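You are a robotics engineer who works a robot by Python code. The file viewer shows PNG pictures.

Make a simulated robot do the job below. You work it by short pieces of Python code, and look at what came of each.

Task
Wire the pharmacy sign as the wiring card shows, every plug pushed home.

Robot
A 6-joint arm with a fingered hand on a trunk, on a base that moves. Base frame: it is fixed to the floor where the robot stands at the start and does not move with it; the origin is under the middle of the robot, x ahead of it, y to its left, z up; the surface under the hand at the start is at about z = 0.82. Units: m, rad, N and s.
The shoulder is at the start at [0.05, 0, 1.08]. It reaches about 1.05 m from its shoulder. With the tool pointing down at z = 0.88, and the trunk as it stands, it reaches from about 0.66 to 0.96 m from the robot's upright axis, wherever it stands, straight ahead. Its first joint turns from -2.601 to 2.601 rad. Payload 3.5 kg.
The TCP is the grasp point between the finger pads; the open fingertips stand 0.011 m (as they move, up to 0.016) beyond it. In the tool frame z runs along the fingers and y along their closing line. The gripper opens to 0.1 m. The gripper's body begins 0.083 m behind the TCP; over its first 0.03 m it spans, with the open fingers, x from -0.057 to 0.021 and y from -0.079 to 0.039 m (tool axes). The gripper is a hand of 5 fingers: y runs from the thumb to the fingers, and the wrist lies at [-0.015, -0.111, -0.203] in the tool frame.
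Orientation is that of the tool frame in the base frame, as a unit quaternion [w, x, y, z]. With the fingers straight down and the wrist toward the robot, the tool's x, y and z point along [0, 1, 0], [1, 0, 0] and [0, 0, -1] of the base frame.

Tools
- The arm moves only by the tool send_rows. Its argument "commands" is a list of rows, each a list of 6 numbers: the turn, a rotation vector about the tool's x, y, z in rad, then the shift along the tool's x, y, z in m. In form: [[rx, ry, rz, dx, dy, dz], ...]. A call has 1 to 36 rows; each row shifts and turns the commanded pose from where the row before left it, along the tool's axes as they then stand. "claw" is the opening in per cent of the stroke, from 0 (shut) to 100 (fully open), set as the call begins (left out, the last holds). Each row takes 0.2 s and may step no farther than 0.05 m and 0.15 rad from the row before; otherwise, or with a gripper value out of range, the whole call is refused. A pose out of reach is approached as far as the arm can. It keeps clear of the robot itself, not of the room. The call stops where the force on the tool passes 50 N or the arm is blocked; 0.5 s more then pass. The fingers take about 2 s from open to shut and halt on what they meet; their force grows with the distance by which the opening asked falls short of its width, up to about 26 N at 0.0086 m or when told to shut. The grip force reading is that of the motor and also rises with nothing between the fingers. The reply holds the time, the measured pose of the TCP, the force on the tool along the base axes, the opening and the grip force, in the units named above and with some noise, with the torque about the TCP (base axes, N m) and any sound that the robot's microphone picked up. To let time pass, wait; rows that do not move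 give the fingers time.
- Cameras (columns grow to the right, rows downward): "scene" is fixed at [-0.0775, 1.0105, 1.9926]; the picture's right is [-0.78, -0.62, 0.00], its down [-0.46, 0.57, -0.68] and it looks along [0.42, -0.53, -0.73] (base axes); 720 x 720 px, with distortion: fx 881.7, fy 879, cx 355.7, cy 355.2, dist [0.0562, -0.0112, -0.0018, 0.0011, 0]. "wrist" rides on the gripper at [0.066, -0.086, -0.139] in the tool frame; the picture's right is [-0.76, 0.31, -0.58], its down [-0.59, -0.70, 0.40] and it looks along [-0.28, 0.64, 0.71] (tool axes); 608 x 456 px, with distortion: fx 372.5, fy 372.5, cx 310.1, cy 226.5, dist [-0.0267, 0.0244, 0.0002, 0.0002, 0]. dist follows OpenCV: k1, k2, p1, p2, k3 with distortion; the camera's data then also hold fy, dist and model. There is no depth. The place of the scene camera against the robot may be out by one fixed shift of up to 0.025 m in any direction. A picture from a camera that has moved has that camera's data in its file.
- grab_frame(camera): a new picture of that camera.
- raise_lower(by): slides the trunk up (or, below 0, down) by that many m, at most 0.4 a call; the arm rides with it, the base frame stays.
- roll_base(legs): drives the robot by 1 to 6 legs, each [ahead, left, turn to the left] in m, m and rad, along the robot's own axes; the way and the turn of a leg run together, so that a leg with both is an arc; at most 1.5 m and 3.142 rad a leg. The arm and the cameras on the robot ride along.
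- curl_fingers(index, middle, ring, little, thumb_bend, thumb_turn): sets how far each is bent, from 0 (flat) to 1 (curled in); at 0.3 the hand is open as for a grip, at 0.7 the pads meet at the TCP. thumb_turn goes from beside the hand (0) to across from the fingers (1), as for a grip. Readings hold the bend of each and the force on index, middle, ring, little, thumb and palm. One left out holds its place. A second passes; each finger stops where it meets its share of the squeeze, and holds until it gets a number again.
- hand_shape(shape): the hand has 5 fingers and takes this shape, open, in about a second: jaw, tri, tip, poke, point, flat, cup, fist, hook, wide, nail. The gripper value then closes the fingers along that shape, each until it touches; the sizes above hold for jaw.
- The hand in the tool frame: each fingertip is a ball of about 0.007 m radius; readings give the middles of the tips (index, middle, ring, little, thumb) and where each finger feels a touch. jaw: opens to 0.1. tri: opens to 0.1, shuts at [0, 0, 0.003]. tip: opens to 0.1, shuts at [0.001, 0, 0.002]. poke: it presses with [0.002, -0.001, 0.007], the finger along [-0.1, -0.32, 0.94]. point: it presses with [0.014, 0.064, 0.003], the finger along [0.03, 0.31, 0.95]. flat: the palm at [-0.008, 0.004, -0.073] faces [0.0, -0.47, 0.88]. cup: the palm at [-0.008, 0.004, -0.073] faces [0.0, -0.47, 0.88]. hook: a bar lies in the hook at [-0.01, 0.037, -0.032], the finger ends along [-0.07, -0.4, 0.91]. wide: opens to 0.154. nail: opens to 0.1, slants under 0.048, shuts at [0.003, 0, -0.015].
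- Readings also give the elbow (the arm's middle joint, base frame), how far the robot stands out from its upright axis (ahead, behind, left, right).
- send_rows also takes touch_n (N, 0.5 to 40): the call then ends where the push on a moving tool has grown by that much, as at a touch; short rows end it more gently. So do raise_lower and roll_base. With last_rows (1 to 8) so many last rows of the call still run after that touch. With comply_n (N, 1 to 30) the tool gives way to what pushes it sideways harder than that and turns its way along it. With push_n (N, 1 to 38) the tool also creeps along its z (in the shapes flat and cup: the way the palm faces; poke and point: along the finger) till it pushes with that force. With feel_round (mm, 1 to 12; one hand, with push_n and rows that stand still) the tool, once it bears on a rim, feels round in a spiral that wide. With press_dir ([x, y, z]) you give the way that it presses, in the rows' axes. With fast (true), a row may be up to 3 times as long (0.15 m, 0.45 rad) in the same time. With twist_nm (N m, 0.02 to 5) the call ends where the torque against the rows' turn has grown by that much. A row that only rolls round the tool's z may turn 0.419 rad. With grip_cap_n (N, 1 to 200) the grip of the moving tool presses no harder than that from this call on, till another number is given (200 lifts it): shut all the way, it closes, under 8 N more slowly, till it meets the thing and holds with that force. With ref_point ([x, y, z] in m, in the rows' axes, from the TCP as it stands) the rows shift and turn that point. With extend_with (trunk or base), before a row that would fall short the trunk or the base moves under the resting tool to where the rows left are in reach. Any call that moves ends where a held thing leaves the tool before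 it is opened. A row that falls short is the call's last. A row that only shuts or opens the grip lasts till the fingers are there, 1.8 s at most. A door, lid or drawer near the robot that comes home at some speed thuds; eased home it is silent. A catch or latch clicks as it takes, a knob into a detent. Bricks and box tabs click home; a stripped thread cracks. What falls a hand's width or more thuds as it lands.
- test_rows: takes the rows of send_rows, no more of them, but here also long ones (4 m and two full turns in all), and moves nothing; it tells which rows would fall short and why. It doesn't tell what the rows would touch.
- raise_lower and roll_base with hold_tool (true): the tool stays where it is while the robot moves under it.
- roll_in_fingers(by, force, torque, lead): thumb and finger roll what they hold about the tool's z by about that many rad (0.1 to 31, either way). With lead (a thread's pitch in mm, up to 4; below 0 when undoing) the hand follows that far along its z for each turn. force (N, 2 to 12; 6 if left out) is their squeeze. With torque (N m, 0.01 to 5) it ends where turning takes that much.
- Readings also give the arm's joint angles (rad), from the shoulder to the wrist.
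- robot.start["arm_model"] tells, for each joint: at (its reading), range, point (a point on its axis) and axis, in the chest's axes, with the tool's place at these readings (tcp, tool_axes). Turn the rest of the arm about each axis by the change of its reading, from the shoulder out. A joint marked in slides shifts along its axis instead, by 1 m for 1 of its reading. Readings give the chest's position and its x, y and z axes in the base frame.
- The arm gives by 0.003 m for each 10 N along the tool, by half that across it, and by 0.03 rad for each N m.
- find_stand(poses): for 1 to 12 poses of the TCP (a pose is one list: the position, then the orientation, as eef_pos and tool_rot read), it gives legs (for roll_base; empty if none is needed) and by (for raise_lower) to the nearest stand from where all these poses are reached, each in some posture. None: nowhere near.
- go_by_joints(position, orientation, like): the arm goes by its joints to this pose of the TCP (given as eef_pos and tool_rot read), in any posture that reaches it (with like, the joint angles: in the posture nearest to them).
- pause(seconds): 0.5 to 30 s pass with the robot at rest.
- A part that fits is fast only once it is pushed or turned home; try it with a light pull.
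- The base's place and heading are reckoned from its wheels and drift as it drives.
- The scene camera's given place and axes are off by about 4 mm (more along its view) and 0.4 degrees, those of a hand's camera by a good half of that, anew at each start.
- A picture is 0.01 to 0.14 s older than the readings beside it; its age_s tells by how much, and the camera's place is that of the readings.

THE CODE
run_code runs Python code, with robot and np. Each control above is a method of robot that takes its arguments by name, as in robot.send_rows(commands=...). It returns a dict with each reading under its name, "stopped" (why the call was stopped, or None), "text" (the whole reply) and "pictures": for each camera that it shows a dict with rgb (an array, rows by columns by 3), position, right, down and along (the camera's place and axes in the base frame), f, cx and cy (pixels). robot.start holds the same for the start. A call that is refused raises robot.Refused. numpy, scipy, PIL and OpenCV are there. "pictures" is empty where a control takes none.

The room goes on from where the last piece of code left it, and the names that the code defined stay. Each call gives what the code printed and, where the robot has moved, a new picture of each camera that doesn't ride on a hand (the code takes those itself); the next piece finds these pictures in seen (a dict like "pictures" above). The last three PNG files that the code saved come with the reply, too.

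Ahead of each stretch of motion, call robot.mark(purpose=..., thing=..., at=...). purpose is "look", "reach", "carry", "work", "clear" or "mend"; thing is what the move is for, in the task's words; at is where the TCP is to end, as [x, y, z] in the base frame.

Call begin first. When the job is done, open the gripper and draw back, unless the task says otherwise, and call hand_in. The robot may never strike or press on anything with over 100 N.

Request:
begin()

```text
The code runs in /workdir/runs/start0.
clock: 0.0
eef_pos: [0.437, -0.2572, 1.2154]
tool_rot: [0.0, 0.707, 0.707, 0.0]
ft_force: [-0.4, -0.1, 0.6]
torque: [0.01, 0.01, 0.06]
finger_gap: 0.0999
grasp_force: 0.0
shape: jaw
bend: [0.3, 0.3, 0.3, 0.3, 0.3, 0.98]
finger forces: [0.0, 0.0, 0.1, 0.0, 0.1, 0.0]
fingertips: [[0.0062, 0.0546, 0.0001], [-0.0109, 0.0569, 0.0031], [-0.0285, 0.0575, 0.0001], [-0.0426, 0.0535, -0.0215], [-0.0007, -0.058, 0.0038]]
joint angles: [0.78, 2.29, 0.0, 0.035, 0.447, -1.777, -0.571]
elbow: [0.2724, -0.2181, 1.3534]
trunk travel left (down, up): [-0.575, 0.135]
robot x, y, heading: [-0.0006, -0.0007, 0.001]
stands out: [0.507, 0.31, 0.31, 0.323]
chest position: [-0.0006, 0.0004, 1.0797]
chest axes: [[1.0, 0.0, -0.0001], [0.0, 1.0, 0.0], [0.0001, 0.0, 1.0]]
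at 0 s; pictures: scene
```

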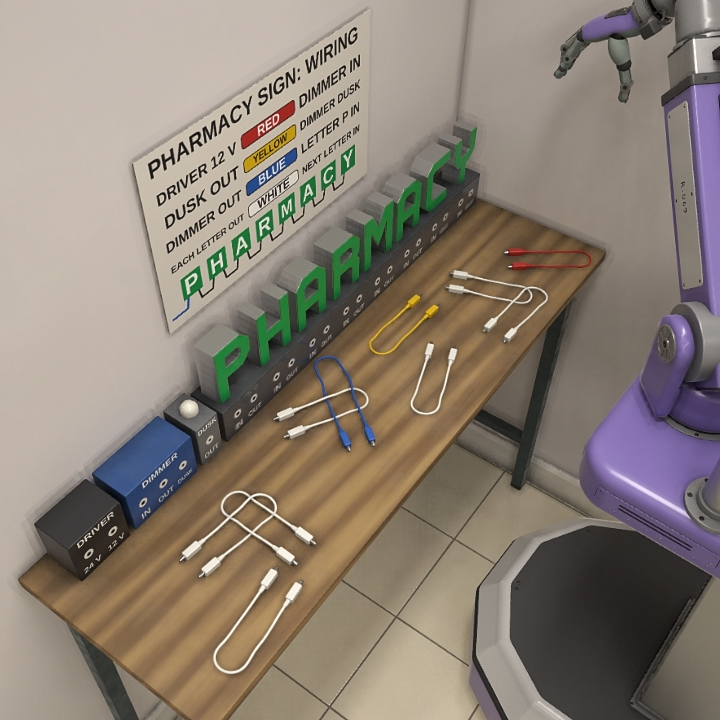

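```python
import cv2, json
from PIL import Image
s=robot.start
for k,v in s.items():
    if k not in('pictures',): print(k, v)
for c,p in s['pictures'].items():
    print(c,{k:v for k,v in p.items() if k!='rgb'})
sc=robot.grab_frame(camera='scene')
print(sc.keys())
w=robot.grab_frame(camera='wrist')
for c,p in w['pictures'].items():
    print(c,{k:v for k,v in p.items() if k!='rgb'})
    Image.fromarray(p['rgb']).save('w0.png')
im=sc['pictures']['scene']['rgb']
Image.fromarray(im).save('s0.png')
Image.fromarray(im[0:400,100:500]).resize((1400,1400),Image.LANCZOS).save('a.png')
Image.fromarray(im[320:720,0:400]).resize((1400,1400),Image.LANCZOS).save('b.png')
Image.fromarray(im[120:470,280:630]).resize((1400,1400),Image.LANCZOS).save('c.png')
```

```text
stopped None
text clock: 0.0
eef_pos: [0.437, -0.2572, 1.2154]
tool_rot: [0.0, 0.707, 0.707, 0.0]
ft_force: [-0.4, -0.1, 0.6]
torque: [0.01, 0.01, 0.06]
finger_gap: 0.0999
grasp_force: 0.0
shape: jaw
bend: [0.3, 0.3, 0.3, 0.3, 0.3, 0.98]
finger forces: [0.0, 0.0, 0.1, 0.0, 0.1, 0.0]
fingertips: [[0.0062, 0.0546, 0.0001], [-0.0109, 0.0569, 0.0031], [-0.0285, 0.0575, 0.0001], [-0.0426, 0.0535, -0.0215], [-0.0007, -0.058, 0.0038]]
joint angles: [0.78, 2.29, 0.0, 0.035, 0.447, -1.777, -0.571]
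elbow: [0.2724, -0.2181, 1.3534]
trunk travel left (down, up): [-0.575, 0.135]
robot x, y, heading: [-0.0006, -0.0007, 0.001]
stands out: [0.507, 0.31, 0.31, 0.323]
chest position: [-0.0006, 0.0004, 1.0797]
chest axes: [[1.0, 0.0, -0.0001], [0.0, 1.0, 0.0], [0.0001, 0.0, 1.0]]
clock 0.0
eef_pos [0.437, -0.2572, 1.2154]
tool_rot [0.0, 0.707, 0.707, 0.0]
ft_force [-0.4, -0.1, 0.6]
torque [0.01, 0.01, 0.06]
finger_gap 0.0999
grasp_force 0.0
shape jaw
bend [0.3, 0.3, 0.3, 0.3, 0.3, 0.98]
finger forces [0.0, 0.0, 0.1, 0.0, 0.1, 0.0]
fingertips [[0.0062, 0.0546, 0.0001], [-0.0109, 0.0569, 0.0031], [-0.0285, 0.0575, 0.0001], [-0.0426, 0.0535, -0.0215], [-0.0007, -0.058, 0.0038]]
joint angles [0.78, 2.29, 0.0, 0.035, 0.447, -1.777, -0.571]
elbow [0.2724, -0.2181, 1.3534]
trunk travel left (down, up) [-0.575, 0.135]
robot x, y, heading [-0.0006, -0.0007, 0.001]
stands out [0.507, 0.31, 0.31, 0.323]
chest position [-0.0006, 0.0004, 1.0797]
chest axes [[1.0, 0.0, -0.0001], [0.0, 1.0, 0.0], [0.0001, 0.0, 1.0]]
arm_model {'at': [0.77981, 2.29022, 0.0, 0.03438, 0.44663, -1.77657, -0.57142], 'range': [[-2.56563, 2.56563], [0.66323, 2.40855], [0.0, 0.0], [0.0, 0.33161], [-2.86234, 2.86234], [-2.00713, 2.00713], [-3.00197, 3.00197]], 'point': [[0.0499, 0.0, -0.1297], [0.0499, 0.0, 0.0003], [0.2424, -0.1904, 0.2376], [0.2715, -0.2192, 0.2734], [0.2715, -0.2192, 0.2734], [0.3249, -0.2721, 0.3393], [0.3641, -0.2721, 0.2874]], 'axis': [[0.0001, 0.0, -1.0], [-0.7031, -0.7111, -0.0001], [0.0, 0.0, 0.0], [0.5348, -0.5288, 0.6591], [0.5348, -0.5288, 0.6591], [-0.4317, -0.8415, -0.3249], [0.6018, -0.0004, -0.7986]], 'slides': [False, False, False, True, False, False, False], 'tcp': [0.4361, -0.2572, 0.1364], 'tool_axes': [[-0.0003, 1.0, -0.0007], [1.0, 0.0003, 0.0], [0.0, -0.0007, -1.0]]}
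scene {'position': array([-0.0775,  1.0105,  1.9926]), 'right': array([-0.7817, -0.6237,  0.    ]), 'down': array([-0.4569,  0.5727, -0.6806]), 'along': array([ 0.4245, -0.532 , -0.7326]), 'f': 881.7, 'cx': 355.7, 'cy': 355.2, 'fy': 879.0, 'dist': array([ 0.0562, -0.0112, -0.0018,  0.0011,  0.    ]), 'model': 'radial', 'age_s': 0.036}
wrist {'position': array([ 0.3502, -0.1929,  1.3552]), 'right': array([ 0.3074, -0.7566,  0.5772]), 'down': array([-0.7039, -0.5889, -0.3972]), 'along': array([ 0.6404, -0.2842, -0.7135]), 'f': 372.5, 'cx': 310.1, 'cy': 226.5, 'fy': 372.5, 'dist': array([-0.0267,  0.0244,  0.0002,  0.0002,  0.    ]), 'model': 'radial', 'age_s': 0.034}
dict_keys(['stopped', 'text', 'taken', 'pictures'])
wrist {'position': array([ 0.3502, -0.1929,  1.3552]), 'right': array([ 0.3074, -0.7566,  0.5772]), 'down': array([-0.7039, -0.5889, -0.3972]), 'along': array([ 0.6404, -0.2842, -0.7135]), 'f': 372.5, 'cx': 310.1, 'cy': 226.5, 'fy': 372.5, 'dist': array([-0.0267,  0.0244,  0.0002,  0.0002,  0.    ]), 'model': 'radial', 'age_s': 0.034}
at 0 s; pictures: a.png, b.png, c.png
```

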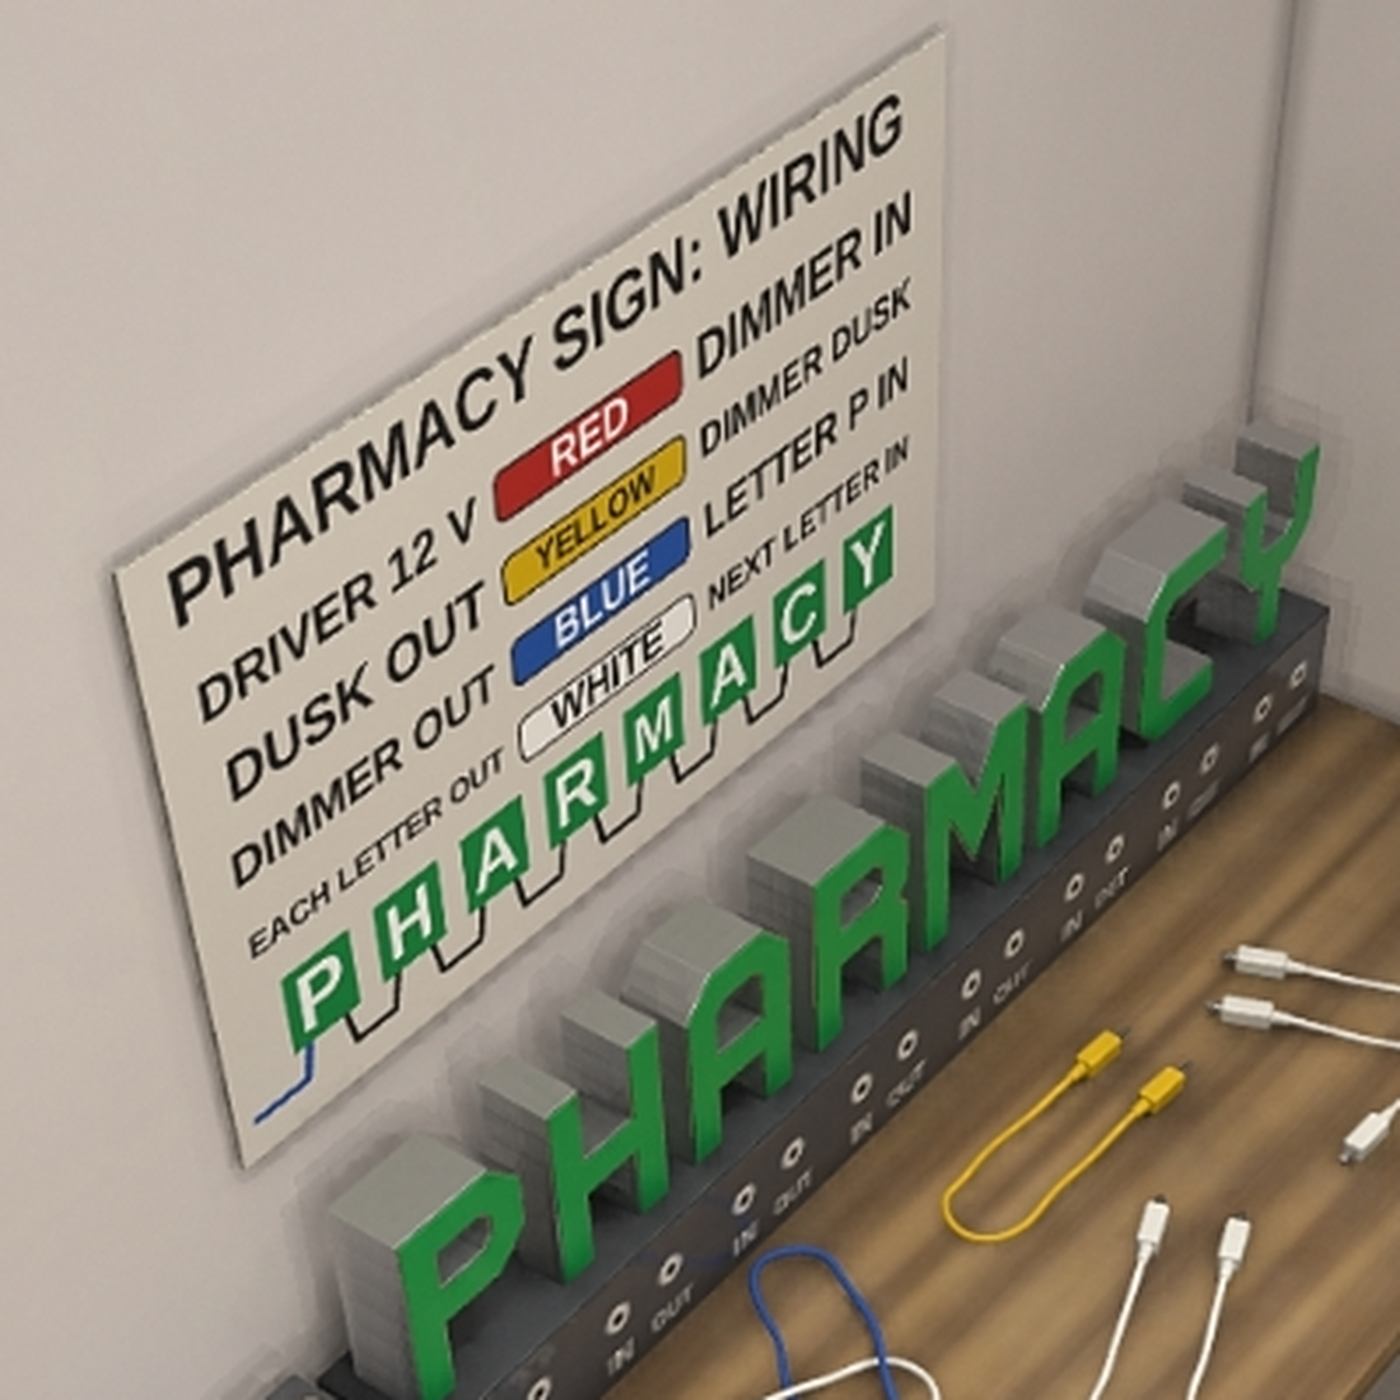

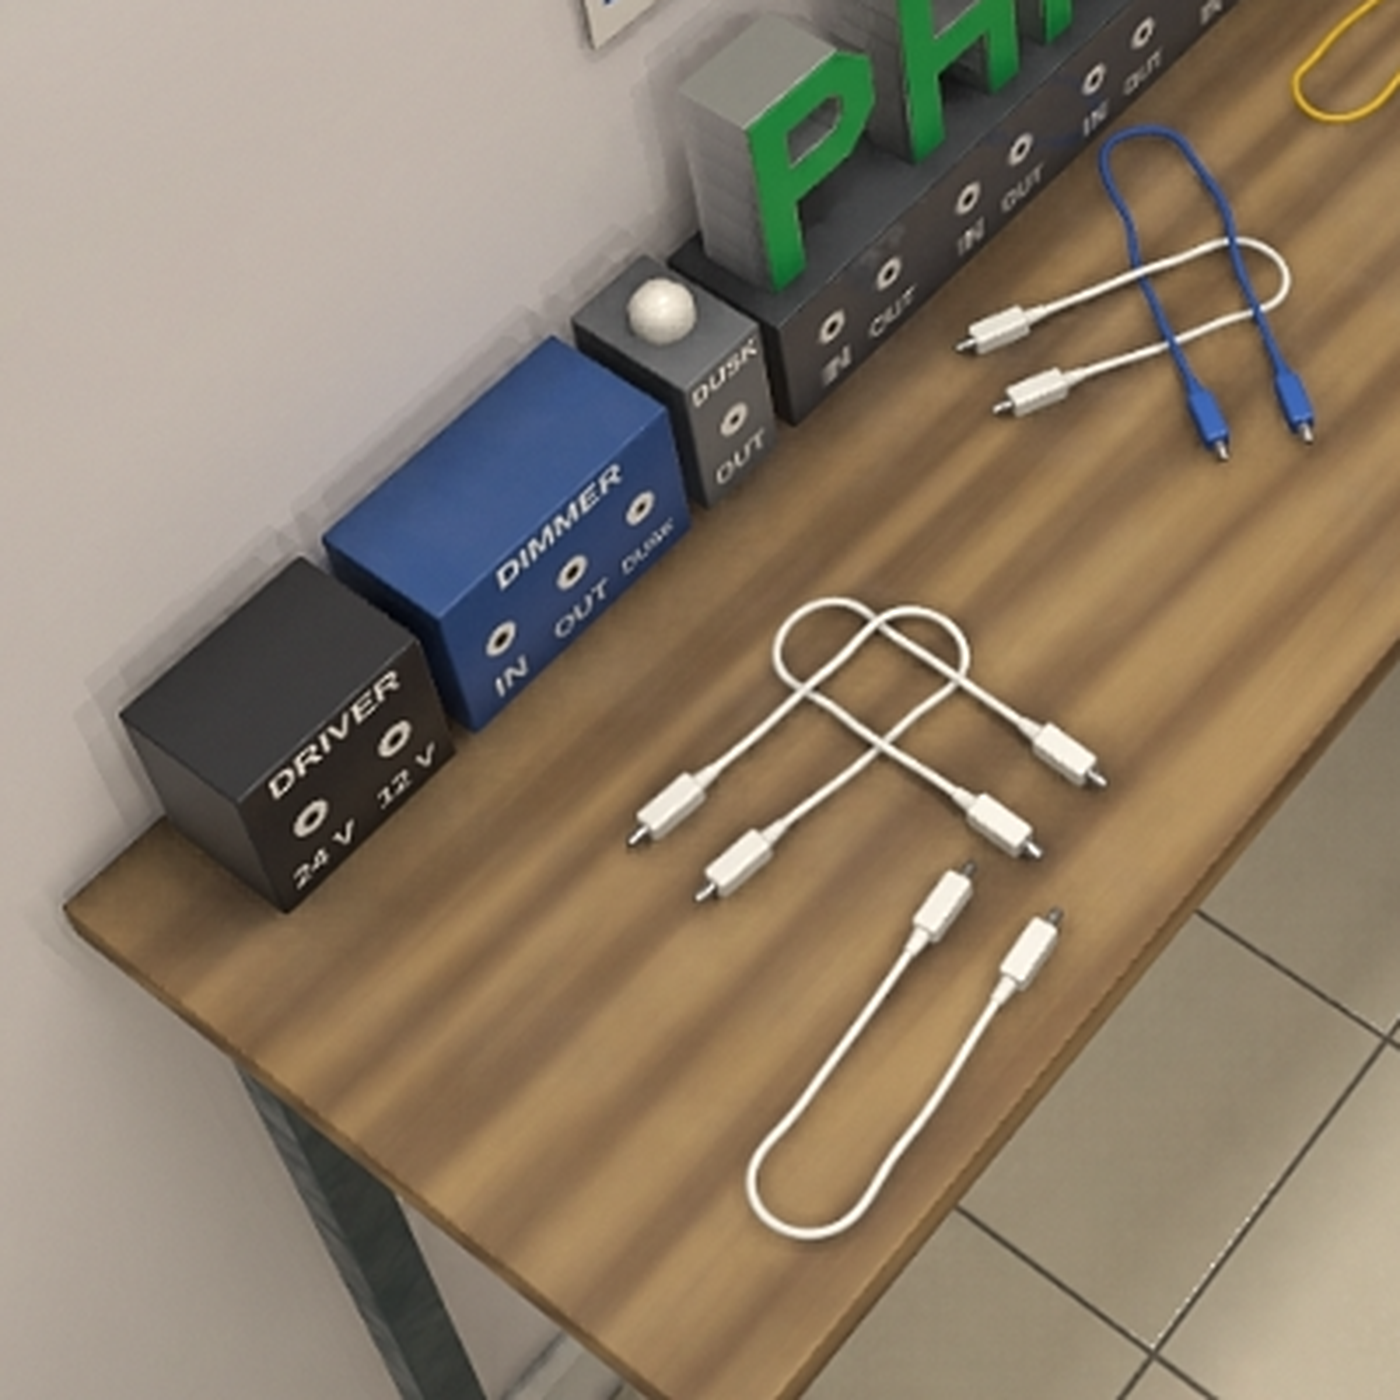

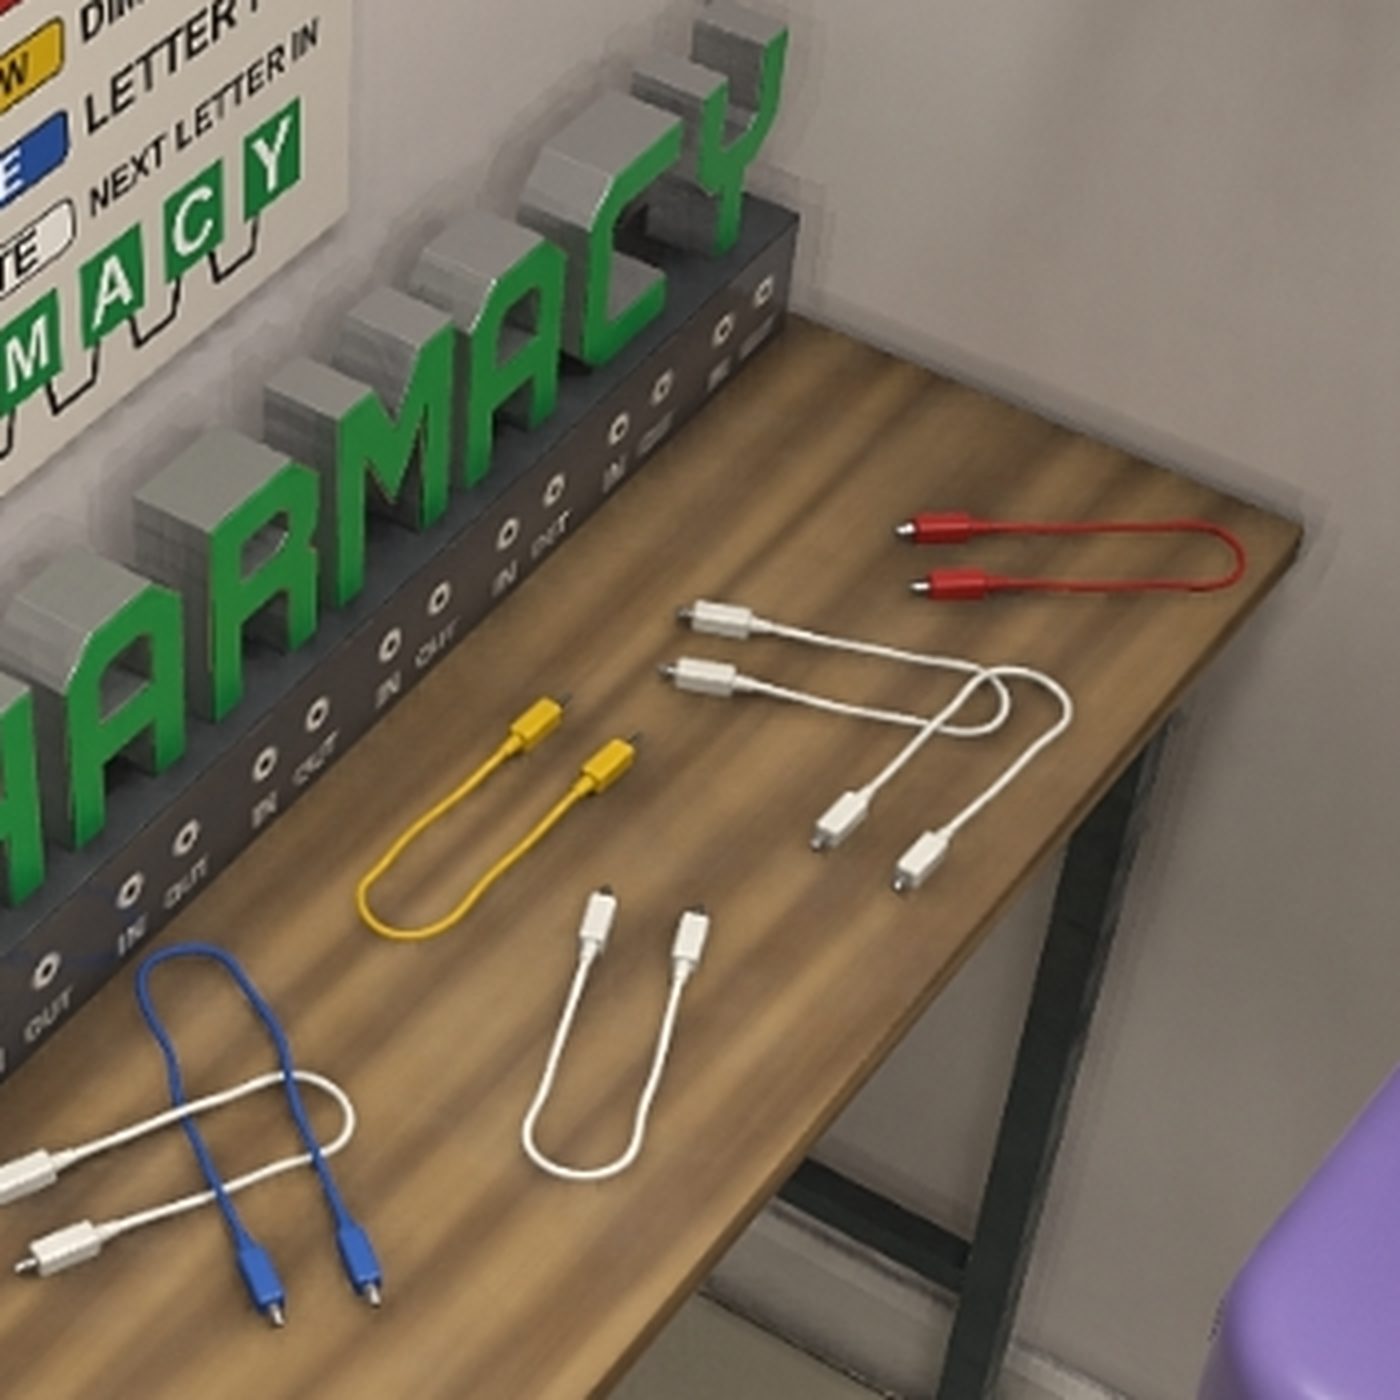

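View /workdir/runs/start0/w0.png

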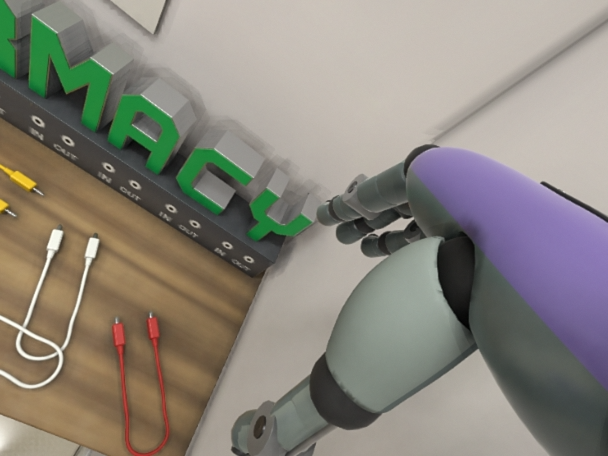

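```python
from scipy.spatial.transform import Rotation as Rot
from scipy.optimize import least_squares
np.set_printoptions(precision=4,suppress=True,linewidth=160)
def Kof(p): return np.array([[p['f'],0,p['cx']],[0,p['fy'],p['cy']],[0,0,1.]])
def Rc(p):
    M=np.array([p['right'],p['down'],p['along']],float).T
    u,_,vt=np.linalg.svd(M); return u@vt
def ray(p,uv):
    n=cv2.undistortPoints(np.array([[uv]],float),Kof(p),np.array(p['dist'],float))[0,0]
    d=Rc(p)@np.array([n[0],n[1],1]); return np.array(p['position'],float),d/np.linalg.norm(d)
def onplane(p,uv,val,ax=2):
    o,d=ray(p,uv); return o+d*(val-o[ax])/d[ax]
def proj(p,X):
    X=np.atleast_2d(np.array(X,float)); Y=(X-p['position'])@Rc(p)
    uv,_=cv2.projectPoints(Y,np.zeros(3),np.zeros(3),Kof(p),np.array(p['dist'],float)); return uv[:,0].squeeze()
def tri(obs):
    A=np.zeros((3,3));b=np.zeros(3);rs=[ray(p,uv) for p,uv in obs]
    for o,d in rs:
        M=np.eye(3)-np.outer(d,d);A+=M;b+=M@o
    X=np.linalg.solve(A,b)
    return X,[round(float(np.linalg.norm(np.cross(X-o,d))),4) for o,d in rs]
def crop(p,x0,y0,x1,y1,name,sc=None,grid=True):
    im=p['rgb'] if isinstance(p,dict) else p
    if sc is None: sc=max(1,int(1200/max(x1-x0,y1-y0)))
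    c=cv2.resize(np.ascontiguousarray(im[y0:y1,x0:x1]),None,fx=sc,fy=sc,interpolation=cv2.INTER_CUBIC)
    if grid:
        st=10 if sc>=6 else (20 if sc>=3 else 50)
        for x in range((x0//st+1)*st,x1,st):
            X=int((x-x0+.5)*sc);cv2.line(c,(X,0),(X,10),(0,255,255),1);cv2.putText(c,str(x),(X-12,22),0,.4,(0,255,255),1)
        for y in range((y0//st+1)*st,y1,st):
            Y=int((y-y0+.5)*sc);cv2.line(c,(0,Y),(10,Y),(0,255,255),1);cv2.putText(c,str(y),(12,Y+4),0,.4,(0,255,255),1)
    Image.fromarray(c).save(name)
def avgframe(cam,n=4):
    ps=[robot.grab_frame(camera=cam)['pictures'][cam] for i in range(n)]
    p=dict(ps[-1]); p['rgb']=np.mean([q['rgb'] for q in ps],0).round().astype(np.uint8); return p
S0=avgframe('scene',6); W0=avgframe('wrist',6)
crop(W0,0,100,300,400,'a.png',4)
def cS(u,v): return (280+(u+.5)/4-.5,120+(v+.5)/4-.5)
def bS(u,v): return (0+(u+.5)/3.5-.5,320+(v+.5)/3.5-.5)
for n,a,b in [('Yout',cS(765,292),(249,259)),('Yin',cS(723,329),(228,245)),('Cout',cS(662,386),(195,223)),('Cin',cS(618,429),(172,209)),('Aout',cS(554,490),(134,184)),('Ain',cS(507,533),(108,167)),('Mout',cS(439,598),(67,141)),('Min',cS(389,644),(39,122)),('red1',cS(942,527),(153,328)),('red2',cS(958,584),(119,334)),('w',cS(722,619),(93,248)),('w2',cS(705,677),(55,240))]:
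    print(n,*tri([(S0,a),(W0,b)]))
for n,uv in [('corner',(20,580)),('corner',(605,252)),('edge',(228,719)),('c',(477,198))]:
    print(n,onplane(S0,uv,.82))
```

```text
Yout [ 0.6662 -0.316   0.8674] [0.0086, 0.0086]
Yin [ 0.6654 -0.2764  0.8673] [0.0089, 0.0089]
Cout [ 0.6627 -0.217   0.8685] [0.0087, 0.0087]
Cin [ 0.6624 -0.1789  0.8648] [0.009, 0.009]
Aout [ 0.6581 -0.1179  0.8675] [0.0088, 0.0088]
Ain [ 0.6573 -0.0782  0.8666] [0.009, 0.009]
Mout [ 0.6545 -0.0201  0.8662] [0.0092, 0.0092]
Min [0.6547 0.0189 0.8645] [0.0089, 0.0089]
red1 [ 0.513  -0.2523  0.8343] [0.0078, 0.0078]
red2 [ 0.4854 -0.2212  0.8338] [0.0069, 0.0069]
w [ 0.5631 -0.1301  0.8296] [0.0075, 0.0075]
w2 [ 0.5459 -0.0903  0.8298] [0.0075, 0.0075]
corner [0.7043 0.8145 0.82  ]
corner [ 0.3858 -0.3786  0.82  ]
edge [0.3271 0.7706 0.82  ]
c [ 0.6873 -0.3693  0.82  ]
at 0 s; pictures: a.png
```

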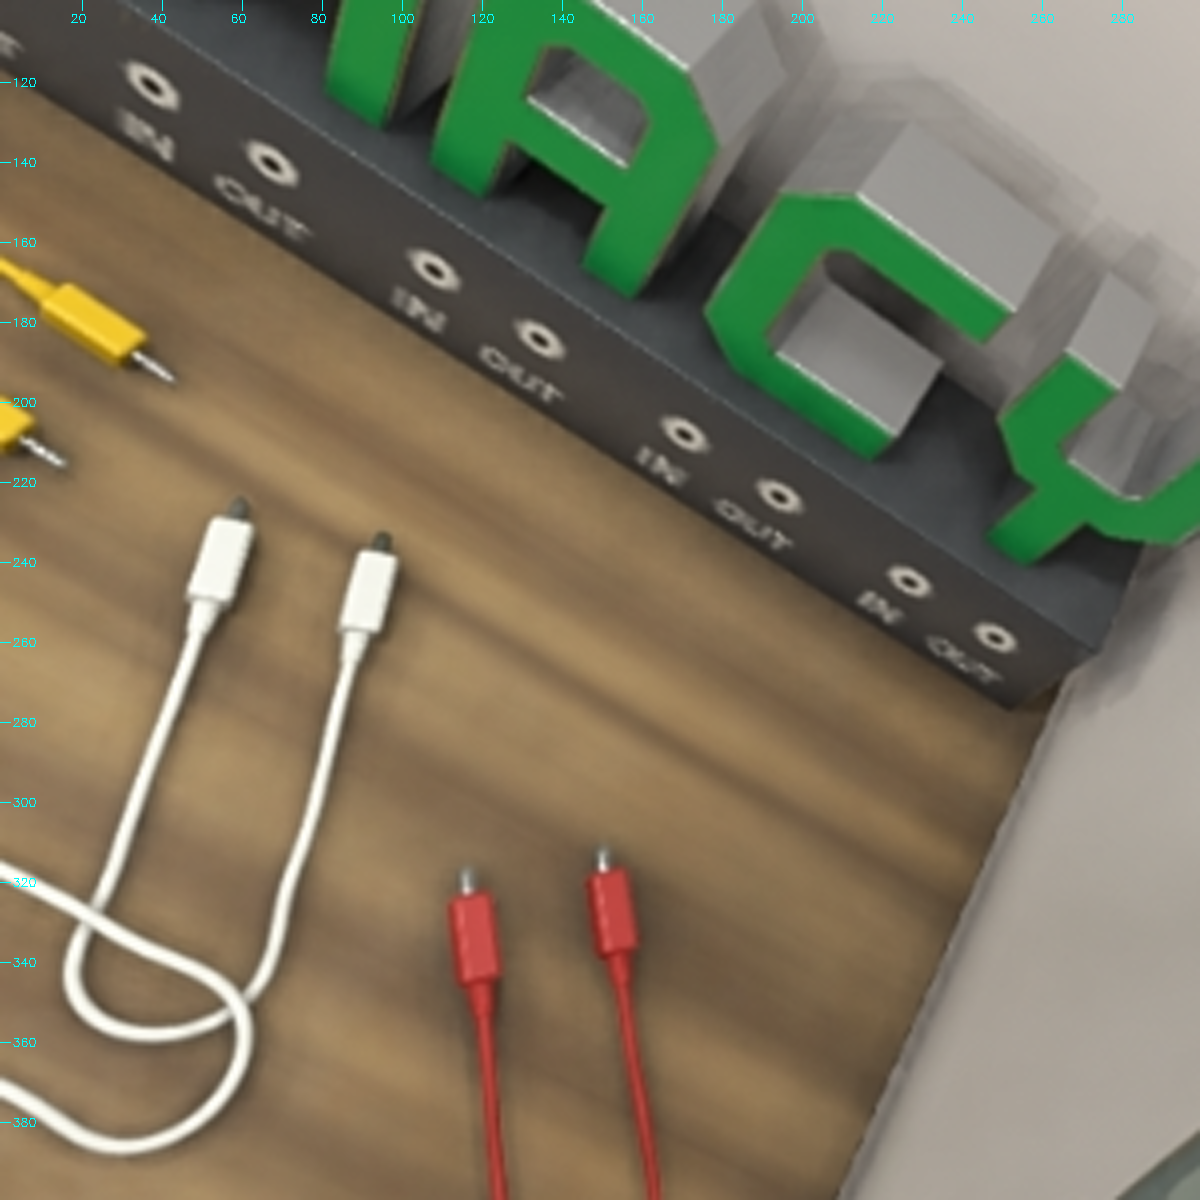

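```python
def aS(u,v): return (100+(u+.5)/3.5-.5,(v+.5)/3.5-.5)
names=['D24','D12','DimIN','DimOUT','DimDUSK','DuskOUT','Pin','Pout','Hin','Hout','A1in','A1out','Rin','Rout','Min','Mout','A2in','A2out','Cin','Cout','Yin','Yout']
guess=[bS(310,818),bS(394,739),bS(501,638),bS(571,572),bS(640,508),bS(733,420),bS(832,326),bS(889,272),bS(967,198),bS(1020,149),bS(1093,79),bS(1143,32),cS(264,763),cS(317,714),cS(389,644),cS(439,598),cS(507,533),cS(554,490),cS(618,429),cS(662,386),cS(723,329),cS(765,292)]
def ringc(p,uv,r=6):
    g=p['rgb'].astype(float).min(2); u,v=uv
    for it in range(3):
        x0,y0=int(round(u))-r-2,int(round(v))-r-2
        pa=g[y0:y0+2*r+5,x0:x0+2*r+5]
        yy,xx=np.mgrid[y0:y0+2*r+5,x0:x0+2*r+5]
        m=((xx-u)**2+(yy-v)**2)<=(r+.5)**2
        bg=np.percentile(pa[m],25); top=pa[m].max()
        w=np.clip(pa-bg-.2*(top-bg),0,None)*m
        u,v=(w*xx).sum()/w.sum(),(w*yy).sum()/w.sum()
    return np.array([u,v])
Suv={n:ringc(S0,g,6 if i<10 else 5) for i,(n,g) in enumerate(zip(names,guess))}
Wg={'Min':(37.5,121),'Mout':(67.5,140),'A2in':(108,167),'A2out':(134.5,184),'Cin':(170.5,208),'Cout':(194,223),'Yin':(226.5,245),'Yout':(248,258.5)}
Wuv={n:ringc(W0,g,7 if i<4 else 6) for i,(n,g) in enumerate(Wg.items())}
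for n in names: print(n,Suv[n],onplane(S0,Suv[n],.865),Wuv.get(n), onplane(W0,Wuv[n],.865) if n in Wuv else '')
def Rq(q): return Rot.from_quat([q[1],q[2],q[3],q[0]]).as_matrix()
R0=Rq(s['tool_rot']); tips=np.array(s['fingertips'])@R0.T+s['eef_pos']
print(proj(S0,tips)); print(proj(W0,tips))
crop(S0,540,0,680,120,'a.png',9)
crop(W0,200,130,460,456,'b.png',4)
crop(S0,170,480,330,620,'c.png',8)
```

```text
D24 [ 88.2802 553.257 ] [0.633  0.7359 0.865 ] None 
D12 [112.2153 530.6989] [0.6351 0.69   0.865 ] None 
DimIN [142.6766 502.0204] [0.6378 0.6288 0.865 ] None 
DimOUT [162.9499 483.0104] [0.6395 0.5861 0.865 ] None 
DimDUSK [182.3737 464.6999] [0.6414 0.5436 0.865 ] None 
DuskOUT [209.1938 439.3969] [0.6441 0.4823 0.865 ] None 
Pin [237.1415 412.8465] [0.6473 0.4148 0.865 ] None 
Pout [253.3585 397.5847] [0.649  0.3741 0.865 ] None 
Hin [276.0747 376.1043] [0.6516 0.3147 0.865 ] None 
Hout [290.9971 362.0164] [0.6534 0.2743 0.865 ] None 
A1in [311.9377 342.3446] [0.6558 0.2156 0.865 ] None 
A1out [326.0466 328.9776] [0.6577 0.1745 0.865 ] None 
Rin [345.5953 310.4796] [0.6603 0.1156 0.865 ] None 
Rout [358.7296 298.0248] [0.6621 0.0746 0.865 ] None 
Min [376.9409 280.7559] [0.6647 0.0158 0.865 ] [ 37.8472 120.962 ] [0.6443 0.0181 0.865 ]
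Mout [389.2493 269.0615] [ 0.6666 -0.0253  0.865 ] [ 67.6535 140.3701] [ 0.6459 -0.0216  0.865 ]
A2in [406.4687 252.7802] [ 0.6692 -0.0843  0.865 ] [108.1985 166.8964] [ 0.6481 -0.0793  0.865 ]
A2out [418.0046 241.8786] [ 0.6709 -0.1251  0.865 ] [134.6672 184.2597] [ 0.6497 -0.1194  0.865 ]
Cin [434.0273 226.5739] [ 0.6737 -0.1839  0.865 ] [170.7544 207.9225] [ 0.6519 -0.1771  0.865 ]
Cout [445.0091 216.3094] [ 0.6753 -0.2249  0.865 ] [194.4742 223.4783] [ 0.6534 -0.2171  0.865 ]
Yin [460.2275 201.8894] [ 0.6779 -0.2838  0.865 ] [227.0136 244.7527] [ 0.6557 -0.2748  0.865 ]
Yout [470.5238 192.085 ] [ 0.6798 -0.3249  0.865 ] [248.4485 258.7828] [ 0.6573 -0.3149  0.865 ]
[[561.1994  83.4759]
 [564.8463  80.4094]
 [570.1358  74.3163]
 [578.9004  59.6817]
 [624.4946 106.1371]]
[[322.1056 208.9532]
 [342.2346 226.3217]
 [367.6849 241.2288]
 [411.3481 246.8348]
 [244.0951 425.8923]]
at 0 s; pictures: a.png, b.png, c.png
```

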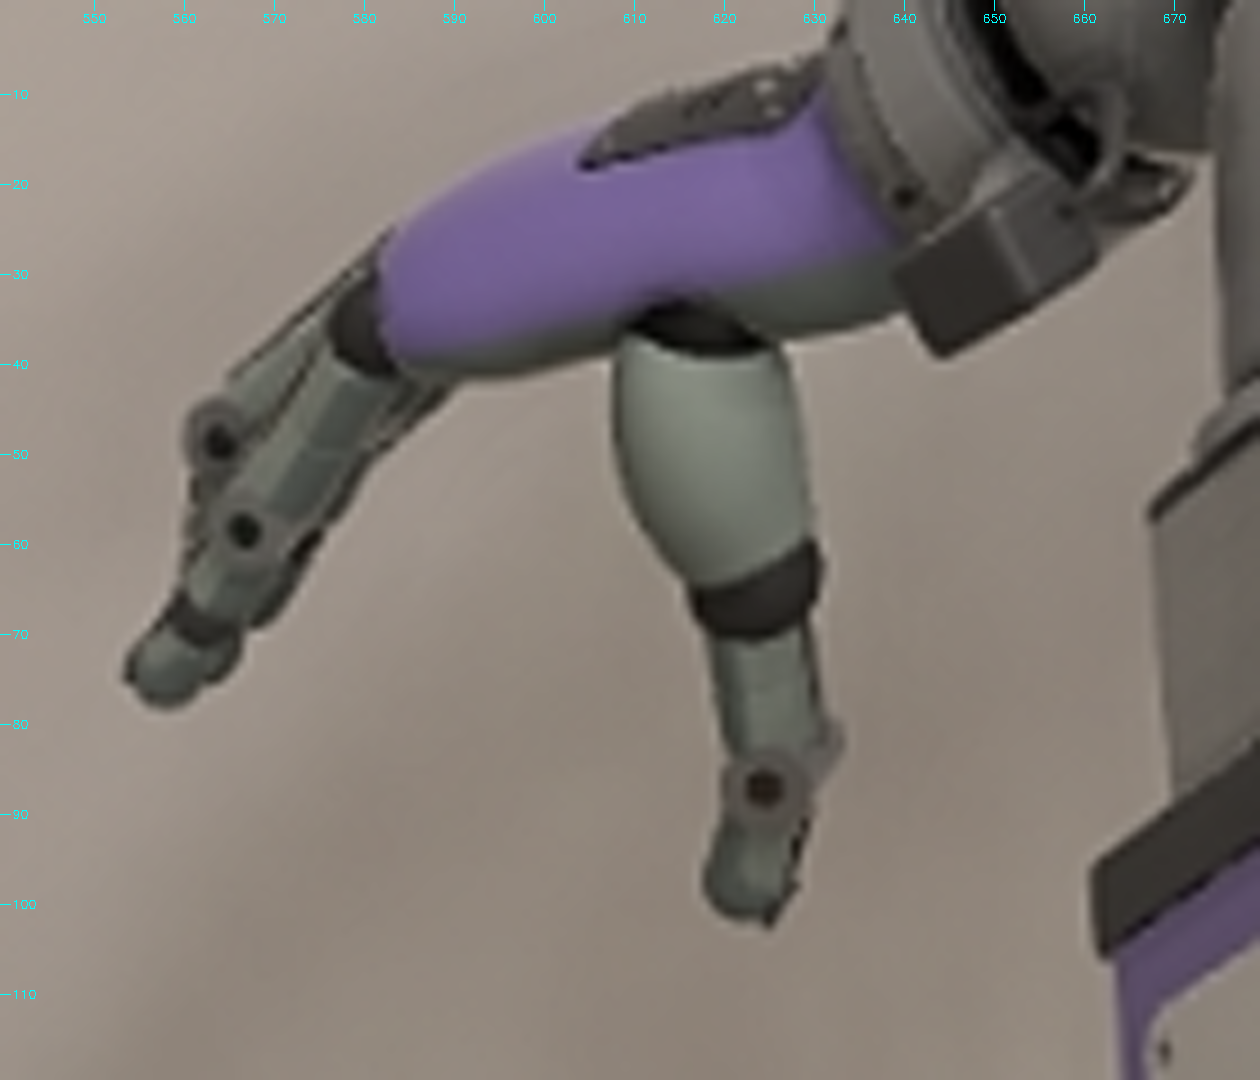

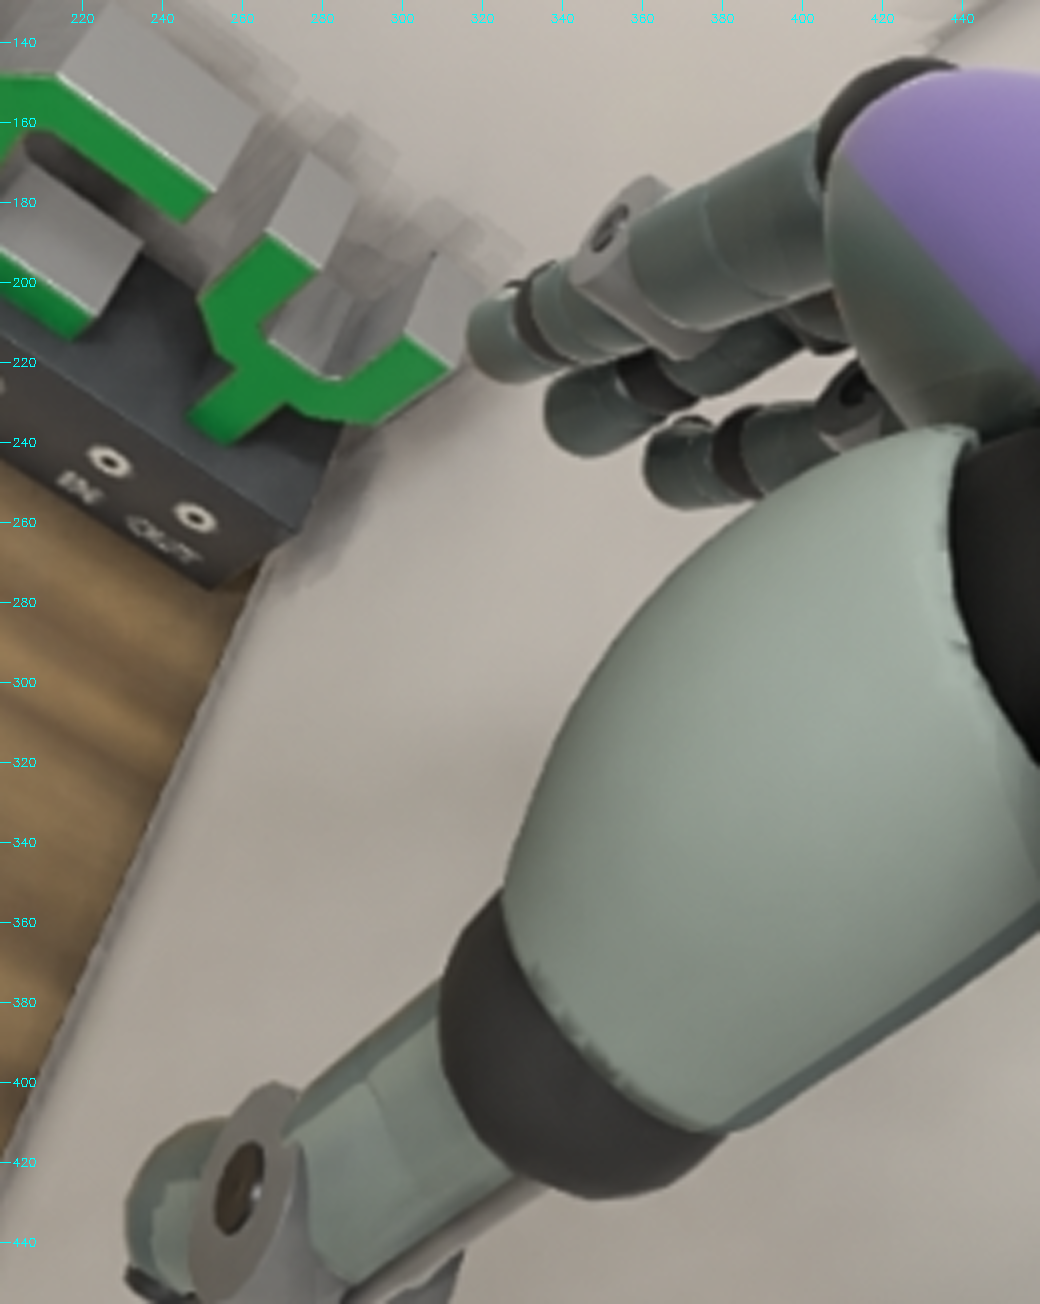

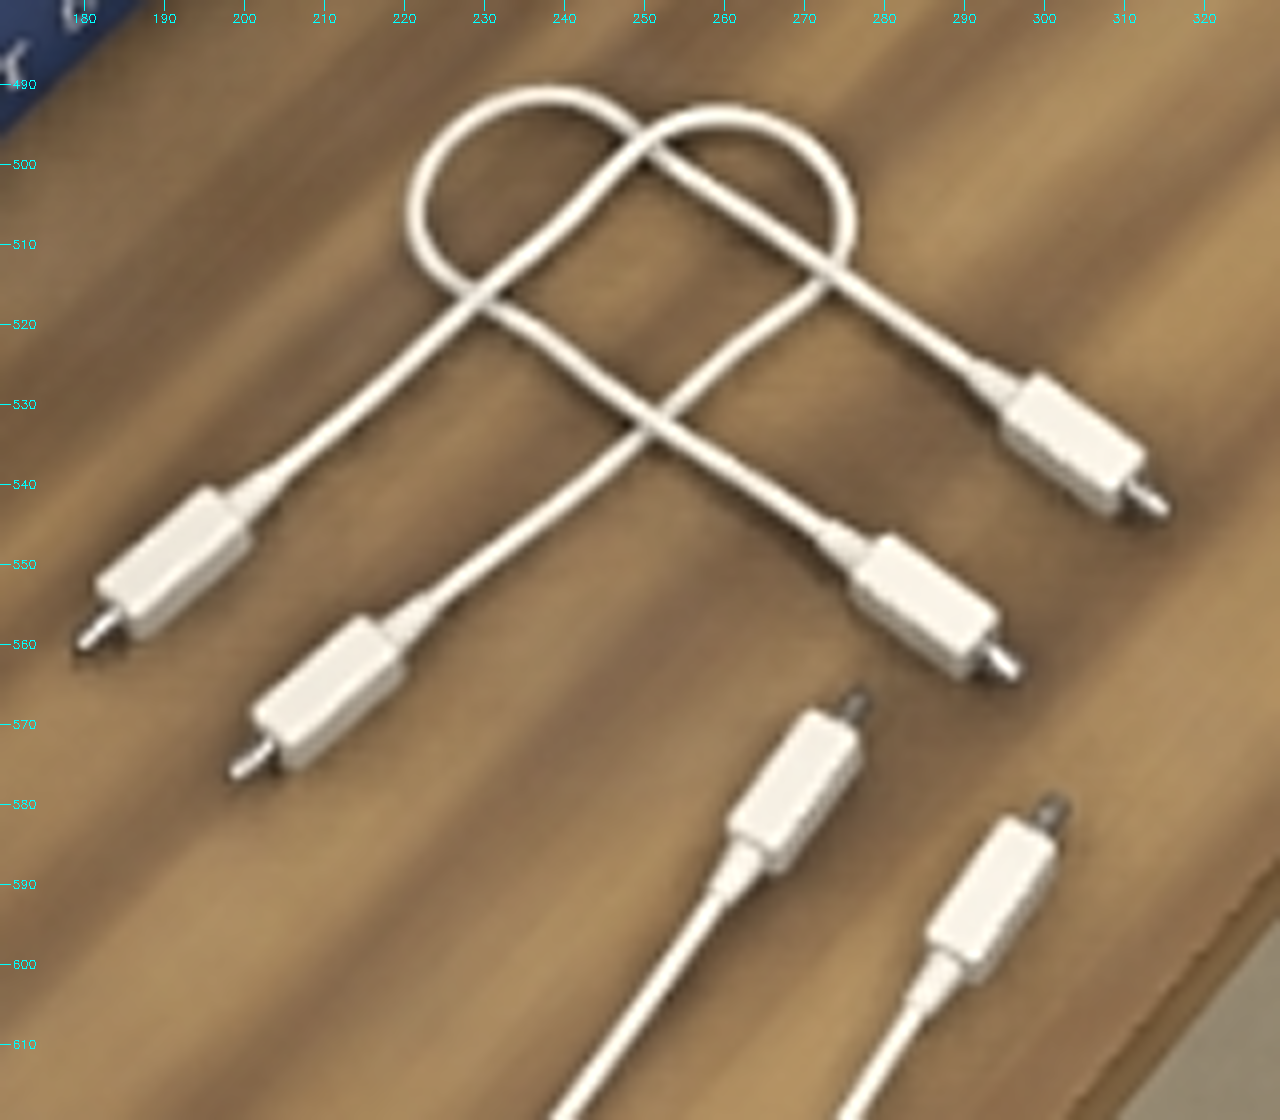

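```python
def corrS(p,x):
    q=dict(p);R=Rc(p)@Rot.from_rotvec(x[3:6]).as_matrix()
    q['position']=p['position']+x[:3];q['right'],q['down'],q['along']=R.T;return q
def corrW(p,x):
    q=dict(p);R0_=Rc(p);R=R0_@Rot.from_rotvec(x[3:6]).as_matrix()
    q['position']=p['position']+R0_@x[:3];q['right'],q['down'],q['along']=R.T;return q
def unpack(x):
    xs,xw=x[:6],x[6:12];x0,y0,yaw,z=x[12:16];pitch,io=x[16:18];ex=x[18:24]
    t=list(ex)+[ -(i//2)*pitch-(i%2)*io for i in range(16)]
    u=np.array([-np.sin(yaw),np.cos(yaw),0])
    return xs,xw,{n:np.array([x0,y0,z])+u*tt for n,tt in zip(names,t)}
def res(x):
    xs,xw,P=unpack(x);a=corrS(S0,xs);b=corrW(W0,xw);r=[]
    for n in names:
        r+=list((proj(a,P[n])-Suv[n])/.2)
        if n in Wuv:r+=list((proj(b,P[n])-Wuv[n])/.25)
    r+=list((proj(a,tips[0])-(557.9,73.6))/.8)+list((proj(a,tips[4])-(622.3,97.3))/.8)
    for i,uv in [(0,(327.5,213)),(1,(346.5,232.5)),(2,(371.5,245.5))]: r+=list((proj(b,tips[i])-uv)/1.5)
    r+=list(xs[:3]/.014)+list(xs[3:]/.005)+list(xw[:3]/.002)+list(xw[3:]/.003)
    return np.array(r)
x=np.r_[np.zeros(12),.64,.41,.045,.865,.1,.04,.32,.275,.21,.17,.13,.07]
o=least_squares(res,x,x_scale=.01);XS,XW,SOCK=unpack(o.x)
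print(o.x,o.cost);print(np.sqrt(np.diag(np.linalg.inv(o.jac.T@o.jac))))
print(res(o.x))
for n in names:print(n,SOCK[n])
Sc=corrS(S0,XS);Wc=corrW(W0,XW)
for n,a,b in [('red1',cS(942,527),(152.6,327.5)),('red2',cS(958,584),(118.4,333.5)),('w',cS(722,619),(92,247)),('w2',cS(705,677),(55,239)),('yel',cS(537,724),(22.5,180.5)),('plinth bottom',cS(786,315),(251.5,277)),('plinth top',cS(800,214),(274.5,262)),('Ytop',cS(788,28),(312,222)),('Ybot',cS(737,243),(256,240.5)),('Ctop',cS(682,120),(253,177))]:
    print(n,*tri([(Sc,a),(Wc,b)]))
```

```text
[ 0.0002 -0.0041 -0.0109 -0.0051  0.0038 -0.0005 -0.0022 -0.0022  0.      0.0025 -0.0006 -0.0003  0.6319  0.4179  0.0404  0.8612  0.0986  0.0403  0.3178
  0.2724  0.2117  0.1695  0.1275  0.0668] 5.961881137327782
[0.0058 0.0091 0.0069 0.0022 0.0029 0.0027 0.0007 0.0007 0.0016 0.0026 0.0026 0.0024 0.0029 0.0047 0.0028 0.0038 0.0008 0.0003 0.0027 0.0023 0.0018 0.0015
 0.0011 0.0007]
[ 0.0934  0.0992  0.1269  0.1347  0.0626  0.0664 -0.1922 -0.2038 -0.2097 -0.2223 -0.2098 -0.2224  0.3334  0.1173  0.3321 -0.1407 -0.4602  0.7168  0.1564
  0.0666  0.2994 -0.6859 -0.1848 -0.1011 -0.1173 -0.1333 -0.3213  0.1942  0.163  -0.1053 -0.4467 -0.3118 -0.0175  0.2707  0.2906  0.2704 -0.1937  0.3072
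  0.1997  0.1951 -0.2025  0.1836 -0.0276 -0.0345  0.5385  0.095   0.0747 -0.0052 -0.0345 -0.0808  0.0328 -0.0962  0.1397 -0.2808  0.0514  0.0055 -0.0324
  0.0894 -0.0355 -0.1278  0.3608  0.3156 -0.5443 -0.7556 -0.7611  0.514  -0.114  -1.0031  0.1504  0.2384  0.015  -0.2914 -0.7776 -1.0213  0.752  -0.0942
 -1.1161 -1.0766  0.0167  0.8394 -0.2043 -0.1039]
D24 [0.6191 0.7354 0.8612]
D12 [0.6209 0.6901 0.8612]
DimIN [0.6234 0.6294 0.8612]
DimOUT [0.6251 0.5873 0.8612]
DimDUSK [0.6268 0.5453 0.8612]
DuskOUT [0.6292 0.4847 0.8612]
Pin [0.6319 0.4179 0.8612]
Pout [0.6335 0.3776 0.8612]
Hin [0.6359 0.3194 0.8612]
Hout [0.6375 0.2791 0.8612]
A1in [0.6399 0.2209 0.8612]
A1out [0.6415 0.1807 0.8612]
Rin [0.6439 0.1225 0.8612]
Rout [0.6455 0.0822 0.8612]
Min [0.6478 0.024  0.8612]
Mout [ 0.6495 -0.0163  0.8612]
A2in [ 0.6518 -0.0745  0.8612]
A2out [ 0.6534 -0.1148  0.8612]
Cin [ 0.6558 -0.173   0.8612]
Cout [ 0.6574 -0.2132  0.8612]
Yin [ 0.6598 -0.2714  0.8612]
Yout [ 0.6614 -0.3117  0.8612]
red1 [ 0.5103 -0.2506  0.8223] [0.0003, 0.0003]
red2 [ 0.4822 -0.2189  0.8223] [0.0009, 0.0009]
w [ 0.5585 -0.1253  0.8229] [0.0011, 0.0011]
w2 [ 0.5419 -0.0861  0.8226] [0.0012, 0.0012]
yel [ 0.5844 -0.0086  0.8236] [0.0005, 0.0005]
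plinth bottom [ 0.6598 -0.3396  0.8274] [0.0022, 0.0022]
plinth top [ 0.664  -0.343   0.8906] [0.001, 0.001]
Ytop [ 0.676  -0.3291  1.0027] [0.0004, 0.0004]
Ybot [ 0.6749 -0.3006  0.8921] [0.0012, 0.0012]
Ctop [ 0.6721 -0.2308  1.0043] [0.0009, 0.0009]
at 0 s; pictures: none, as the robot has not moved
```

```python
ZT=.817
def topview(p,name,xr=(.28,.72),yr=(-.42,.84),res=.0008,z=.822,marks=[]):
    ys=np.arange(yr[1],yr[0],-res);xs=np.arange(xr[1],xr[0],-res)
    Y,X=np.meshgrid(ys,xs);P=np.c_[X.ravel(),Y.ravel(),np.full(X.size,z)]
    C=(P-p['position'])@Rc(p);xn,yn=C[:,0]/C[:,2],C[:,1]/C[:,2];k=p['dist'];r2=xn*xn+yn*yn;f=1+k[0]*r2+k[1]*r2*r2
    u=p['f']*(xn*f+2*k[2]*xn*yn+k[3]*(r2+2*xn*xn))+p['cx'];v=p['fy']*(yn*f+k[2]*(r2+2*yn*yn)+2*k[3]*xn*yn)+p['cy']
    u[(C[:,2]<.01)|(r2>1.5)]=-50
    im=cv2.remap(p['rgb'],u.reshape(X.shape).astype('f4'),v.reshape(X.shape).astype('f4'),cv2.INTER_CUBIC)
    st=.05 if res>.0003 else .01
    for y in np.arange(np.ceil(yr[0]/st)*st,yr[1],st):
        c=int((yr[1]-y)/res);cv2.line(im,(c,0),(c,8),(0,255,255),1);cv2.putText(im,'%.2f'%y,(c-14,20),0,.38,(0,255,255),1)
        for x in np.arange(np.ceil(xr[0]/st)*st,xr[1],st):
            r=int((xr[1]-x)/res);cv2.circle(im,(c,r),1,(0,255,255),-1);cv2.putText(im,'%.2f'%x,(2,r+4),0,.38,(0,255,255),1)
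    for n,m in marks:
        c=(int((yr[1]-m[1])/res),int((xr[1]-m[0])/res));cv2.circle(im,c,3,(255,0,255),-1);cv2.putText(im,n,(c[0]-14,c[1]-8),0,.35,(255,0,255),1)
    if name: Image.fromarray(im).save(name)
    return im
topview(Sc,'a.png',marks=list(SOCK.items()));
topview(Sc,'b.png',yr=(.2,.84),res=.0005,marks=list(SOCK.items()));
topview(Sc,'c.png',yr=(-.4,.24),res=.0005,marks=list(SOCK.items()));
```

```text
at 0 s; pictures: a.png, b.png, c.png
```

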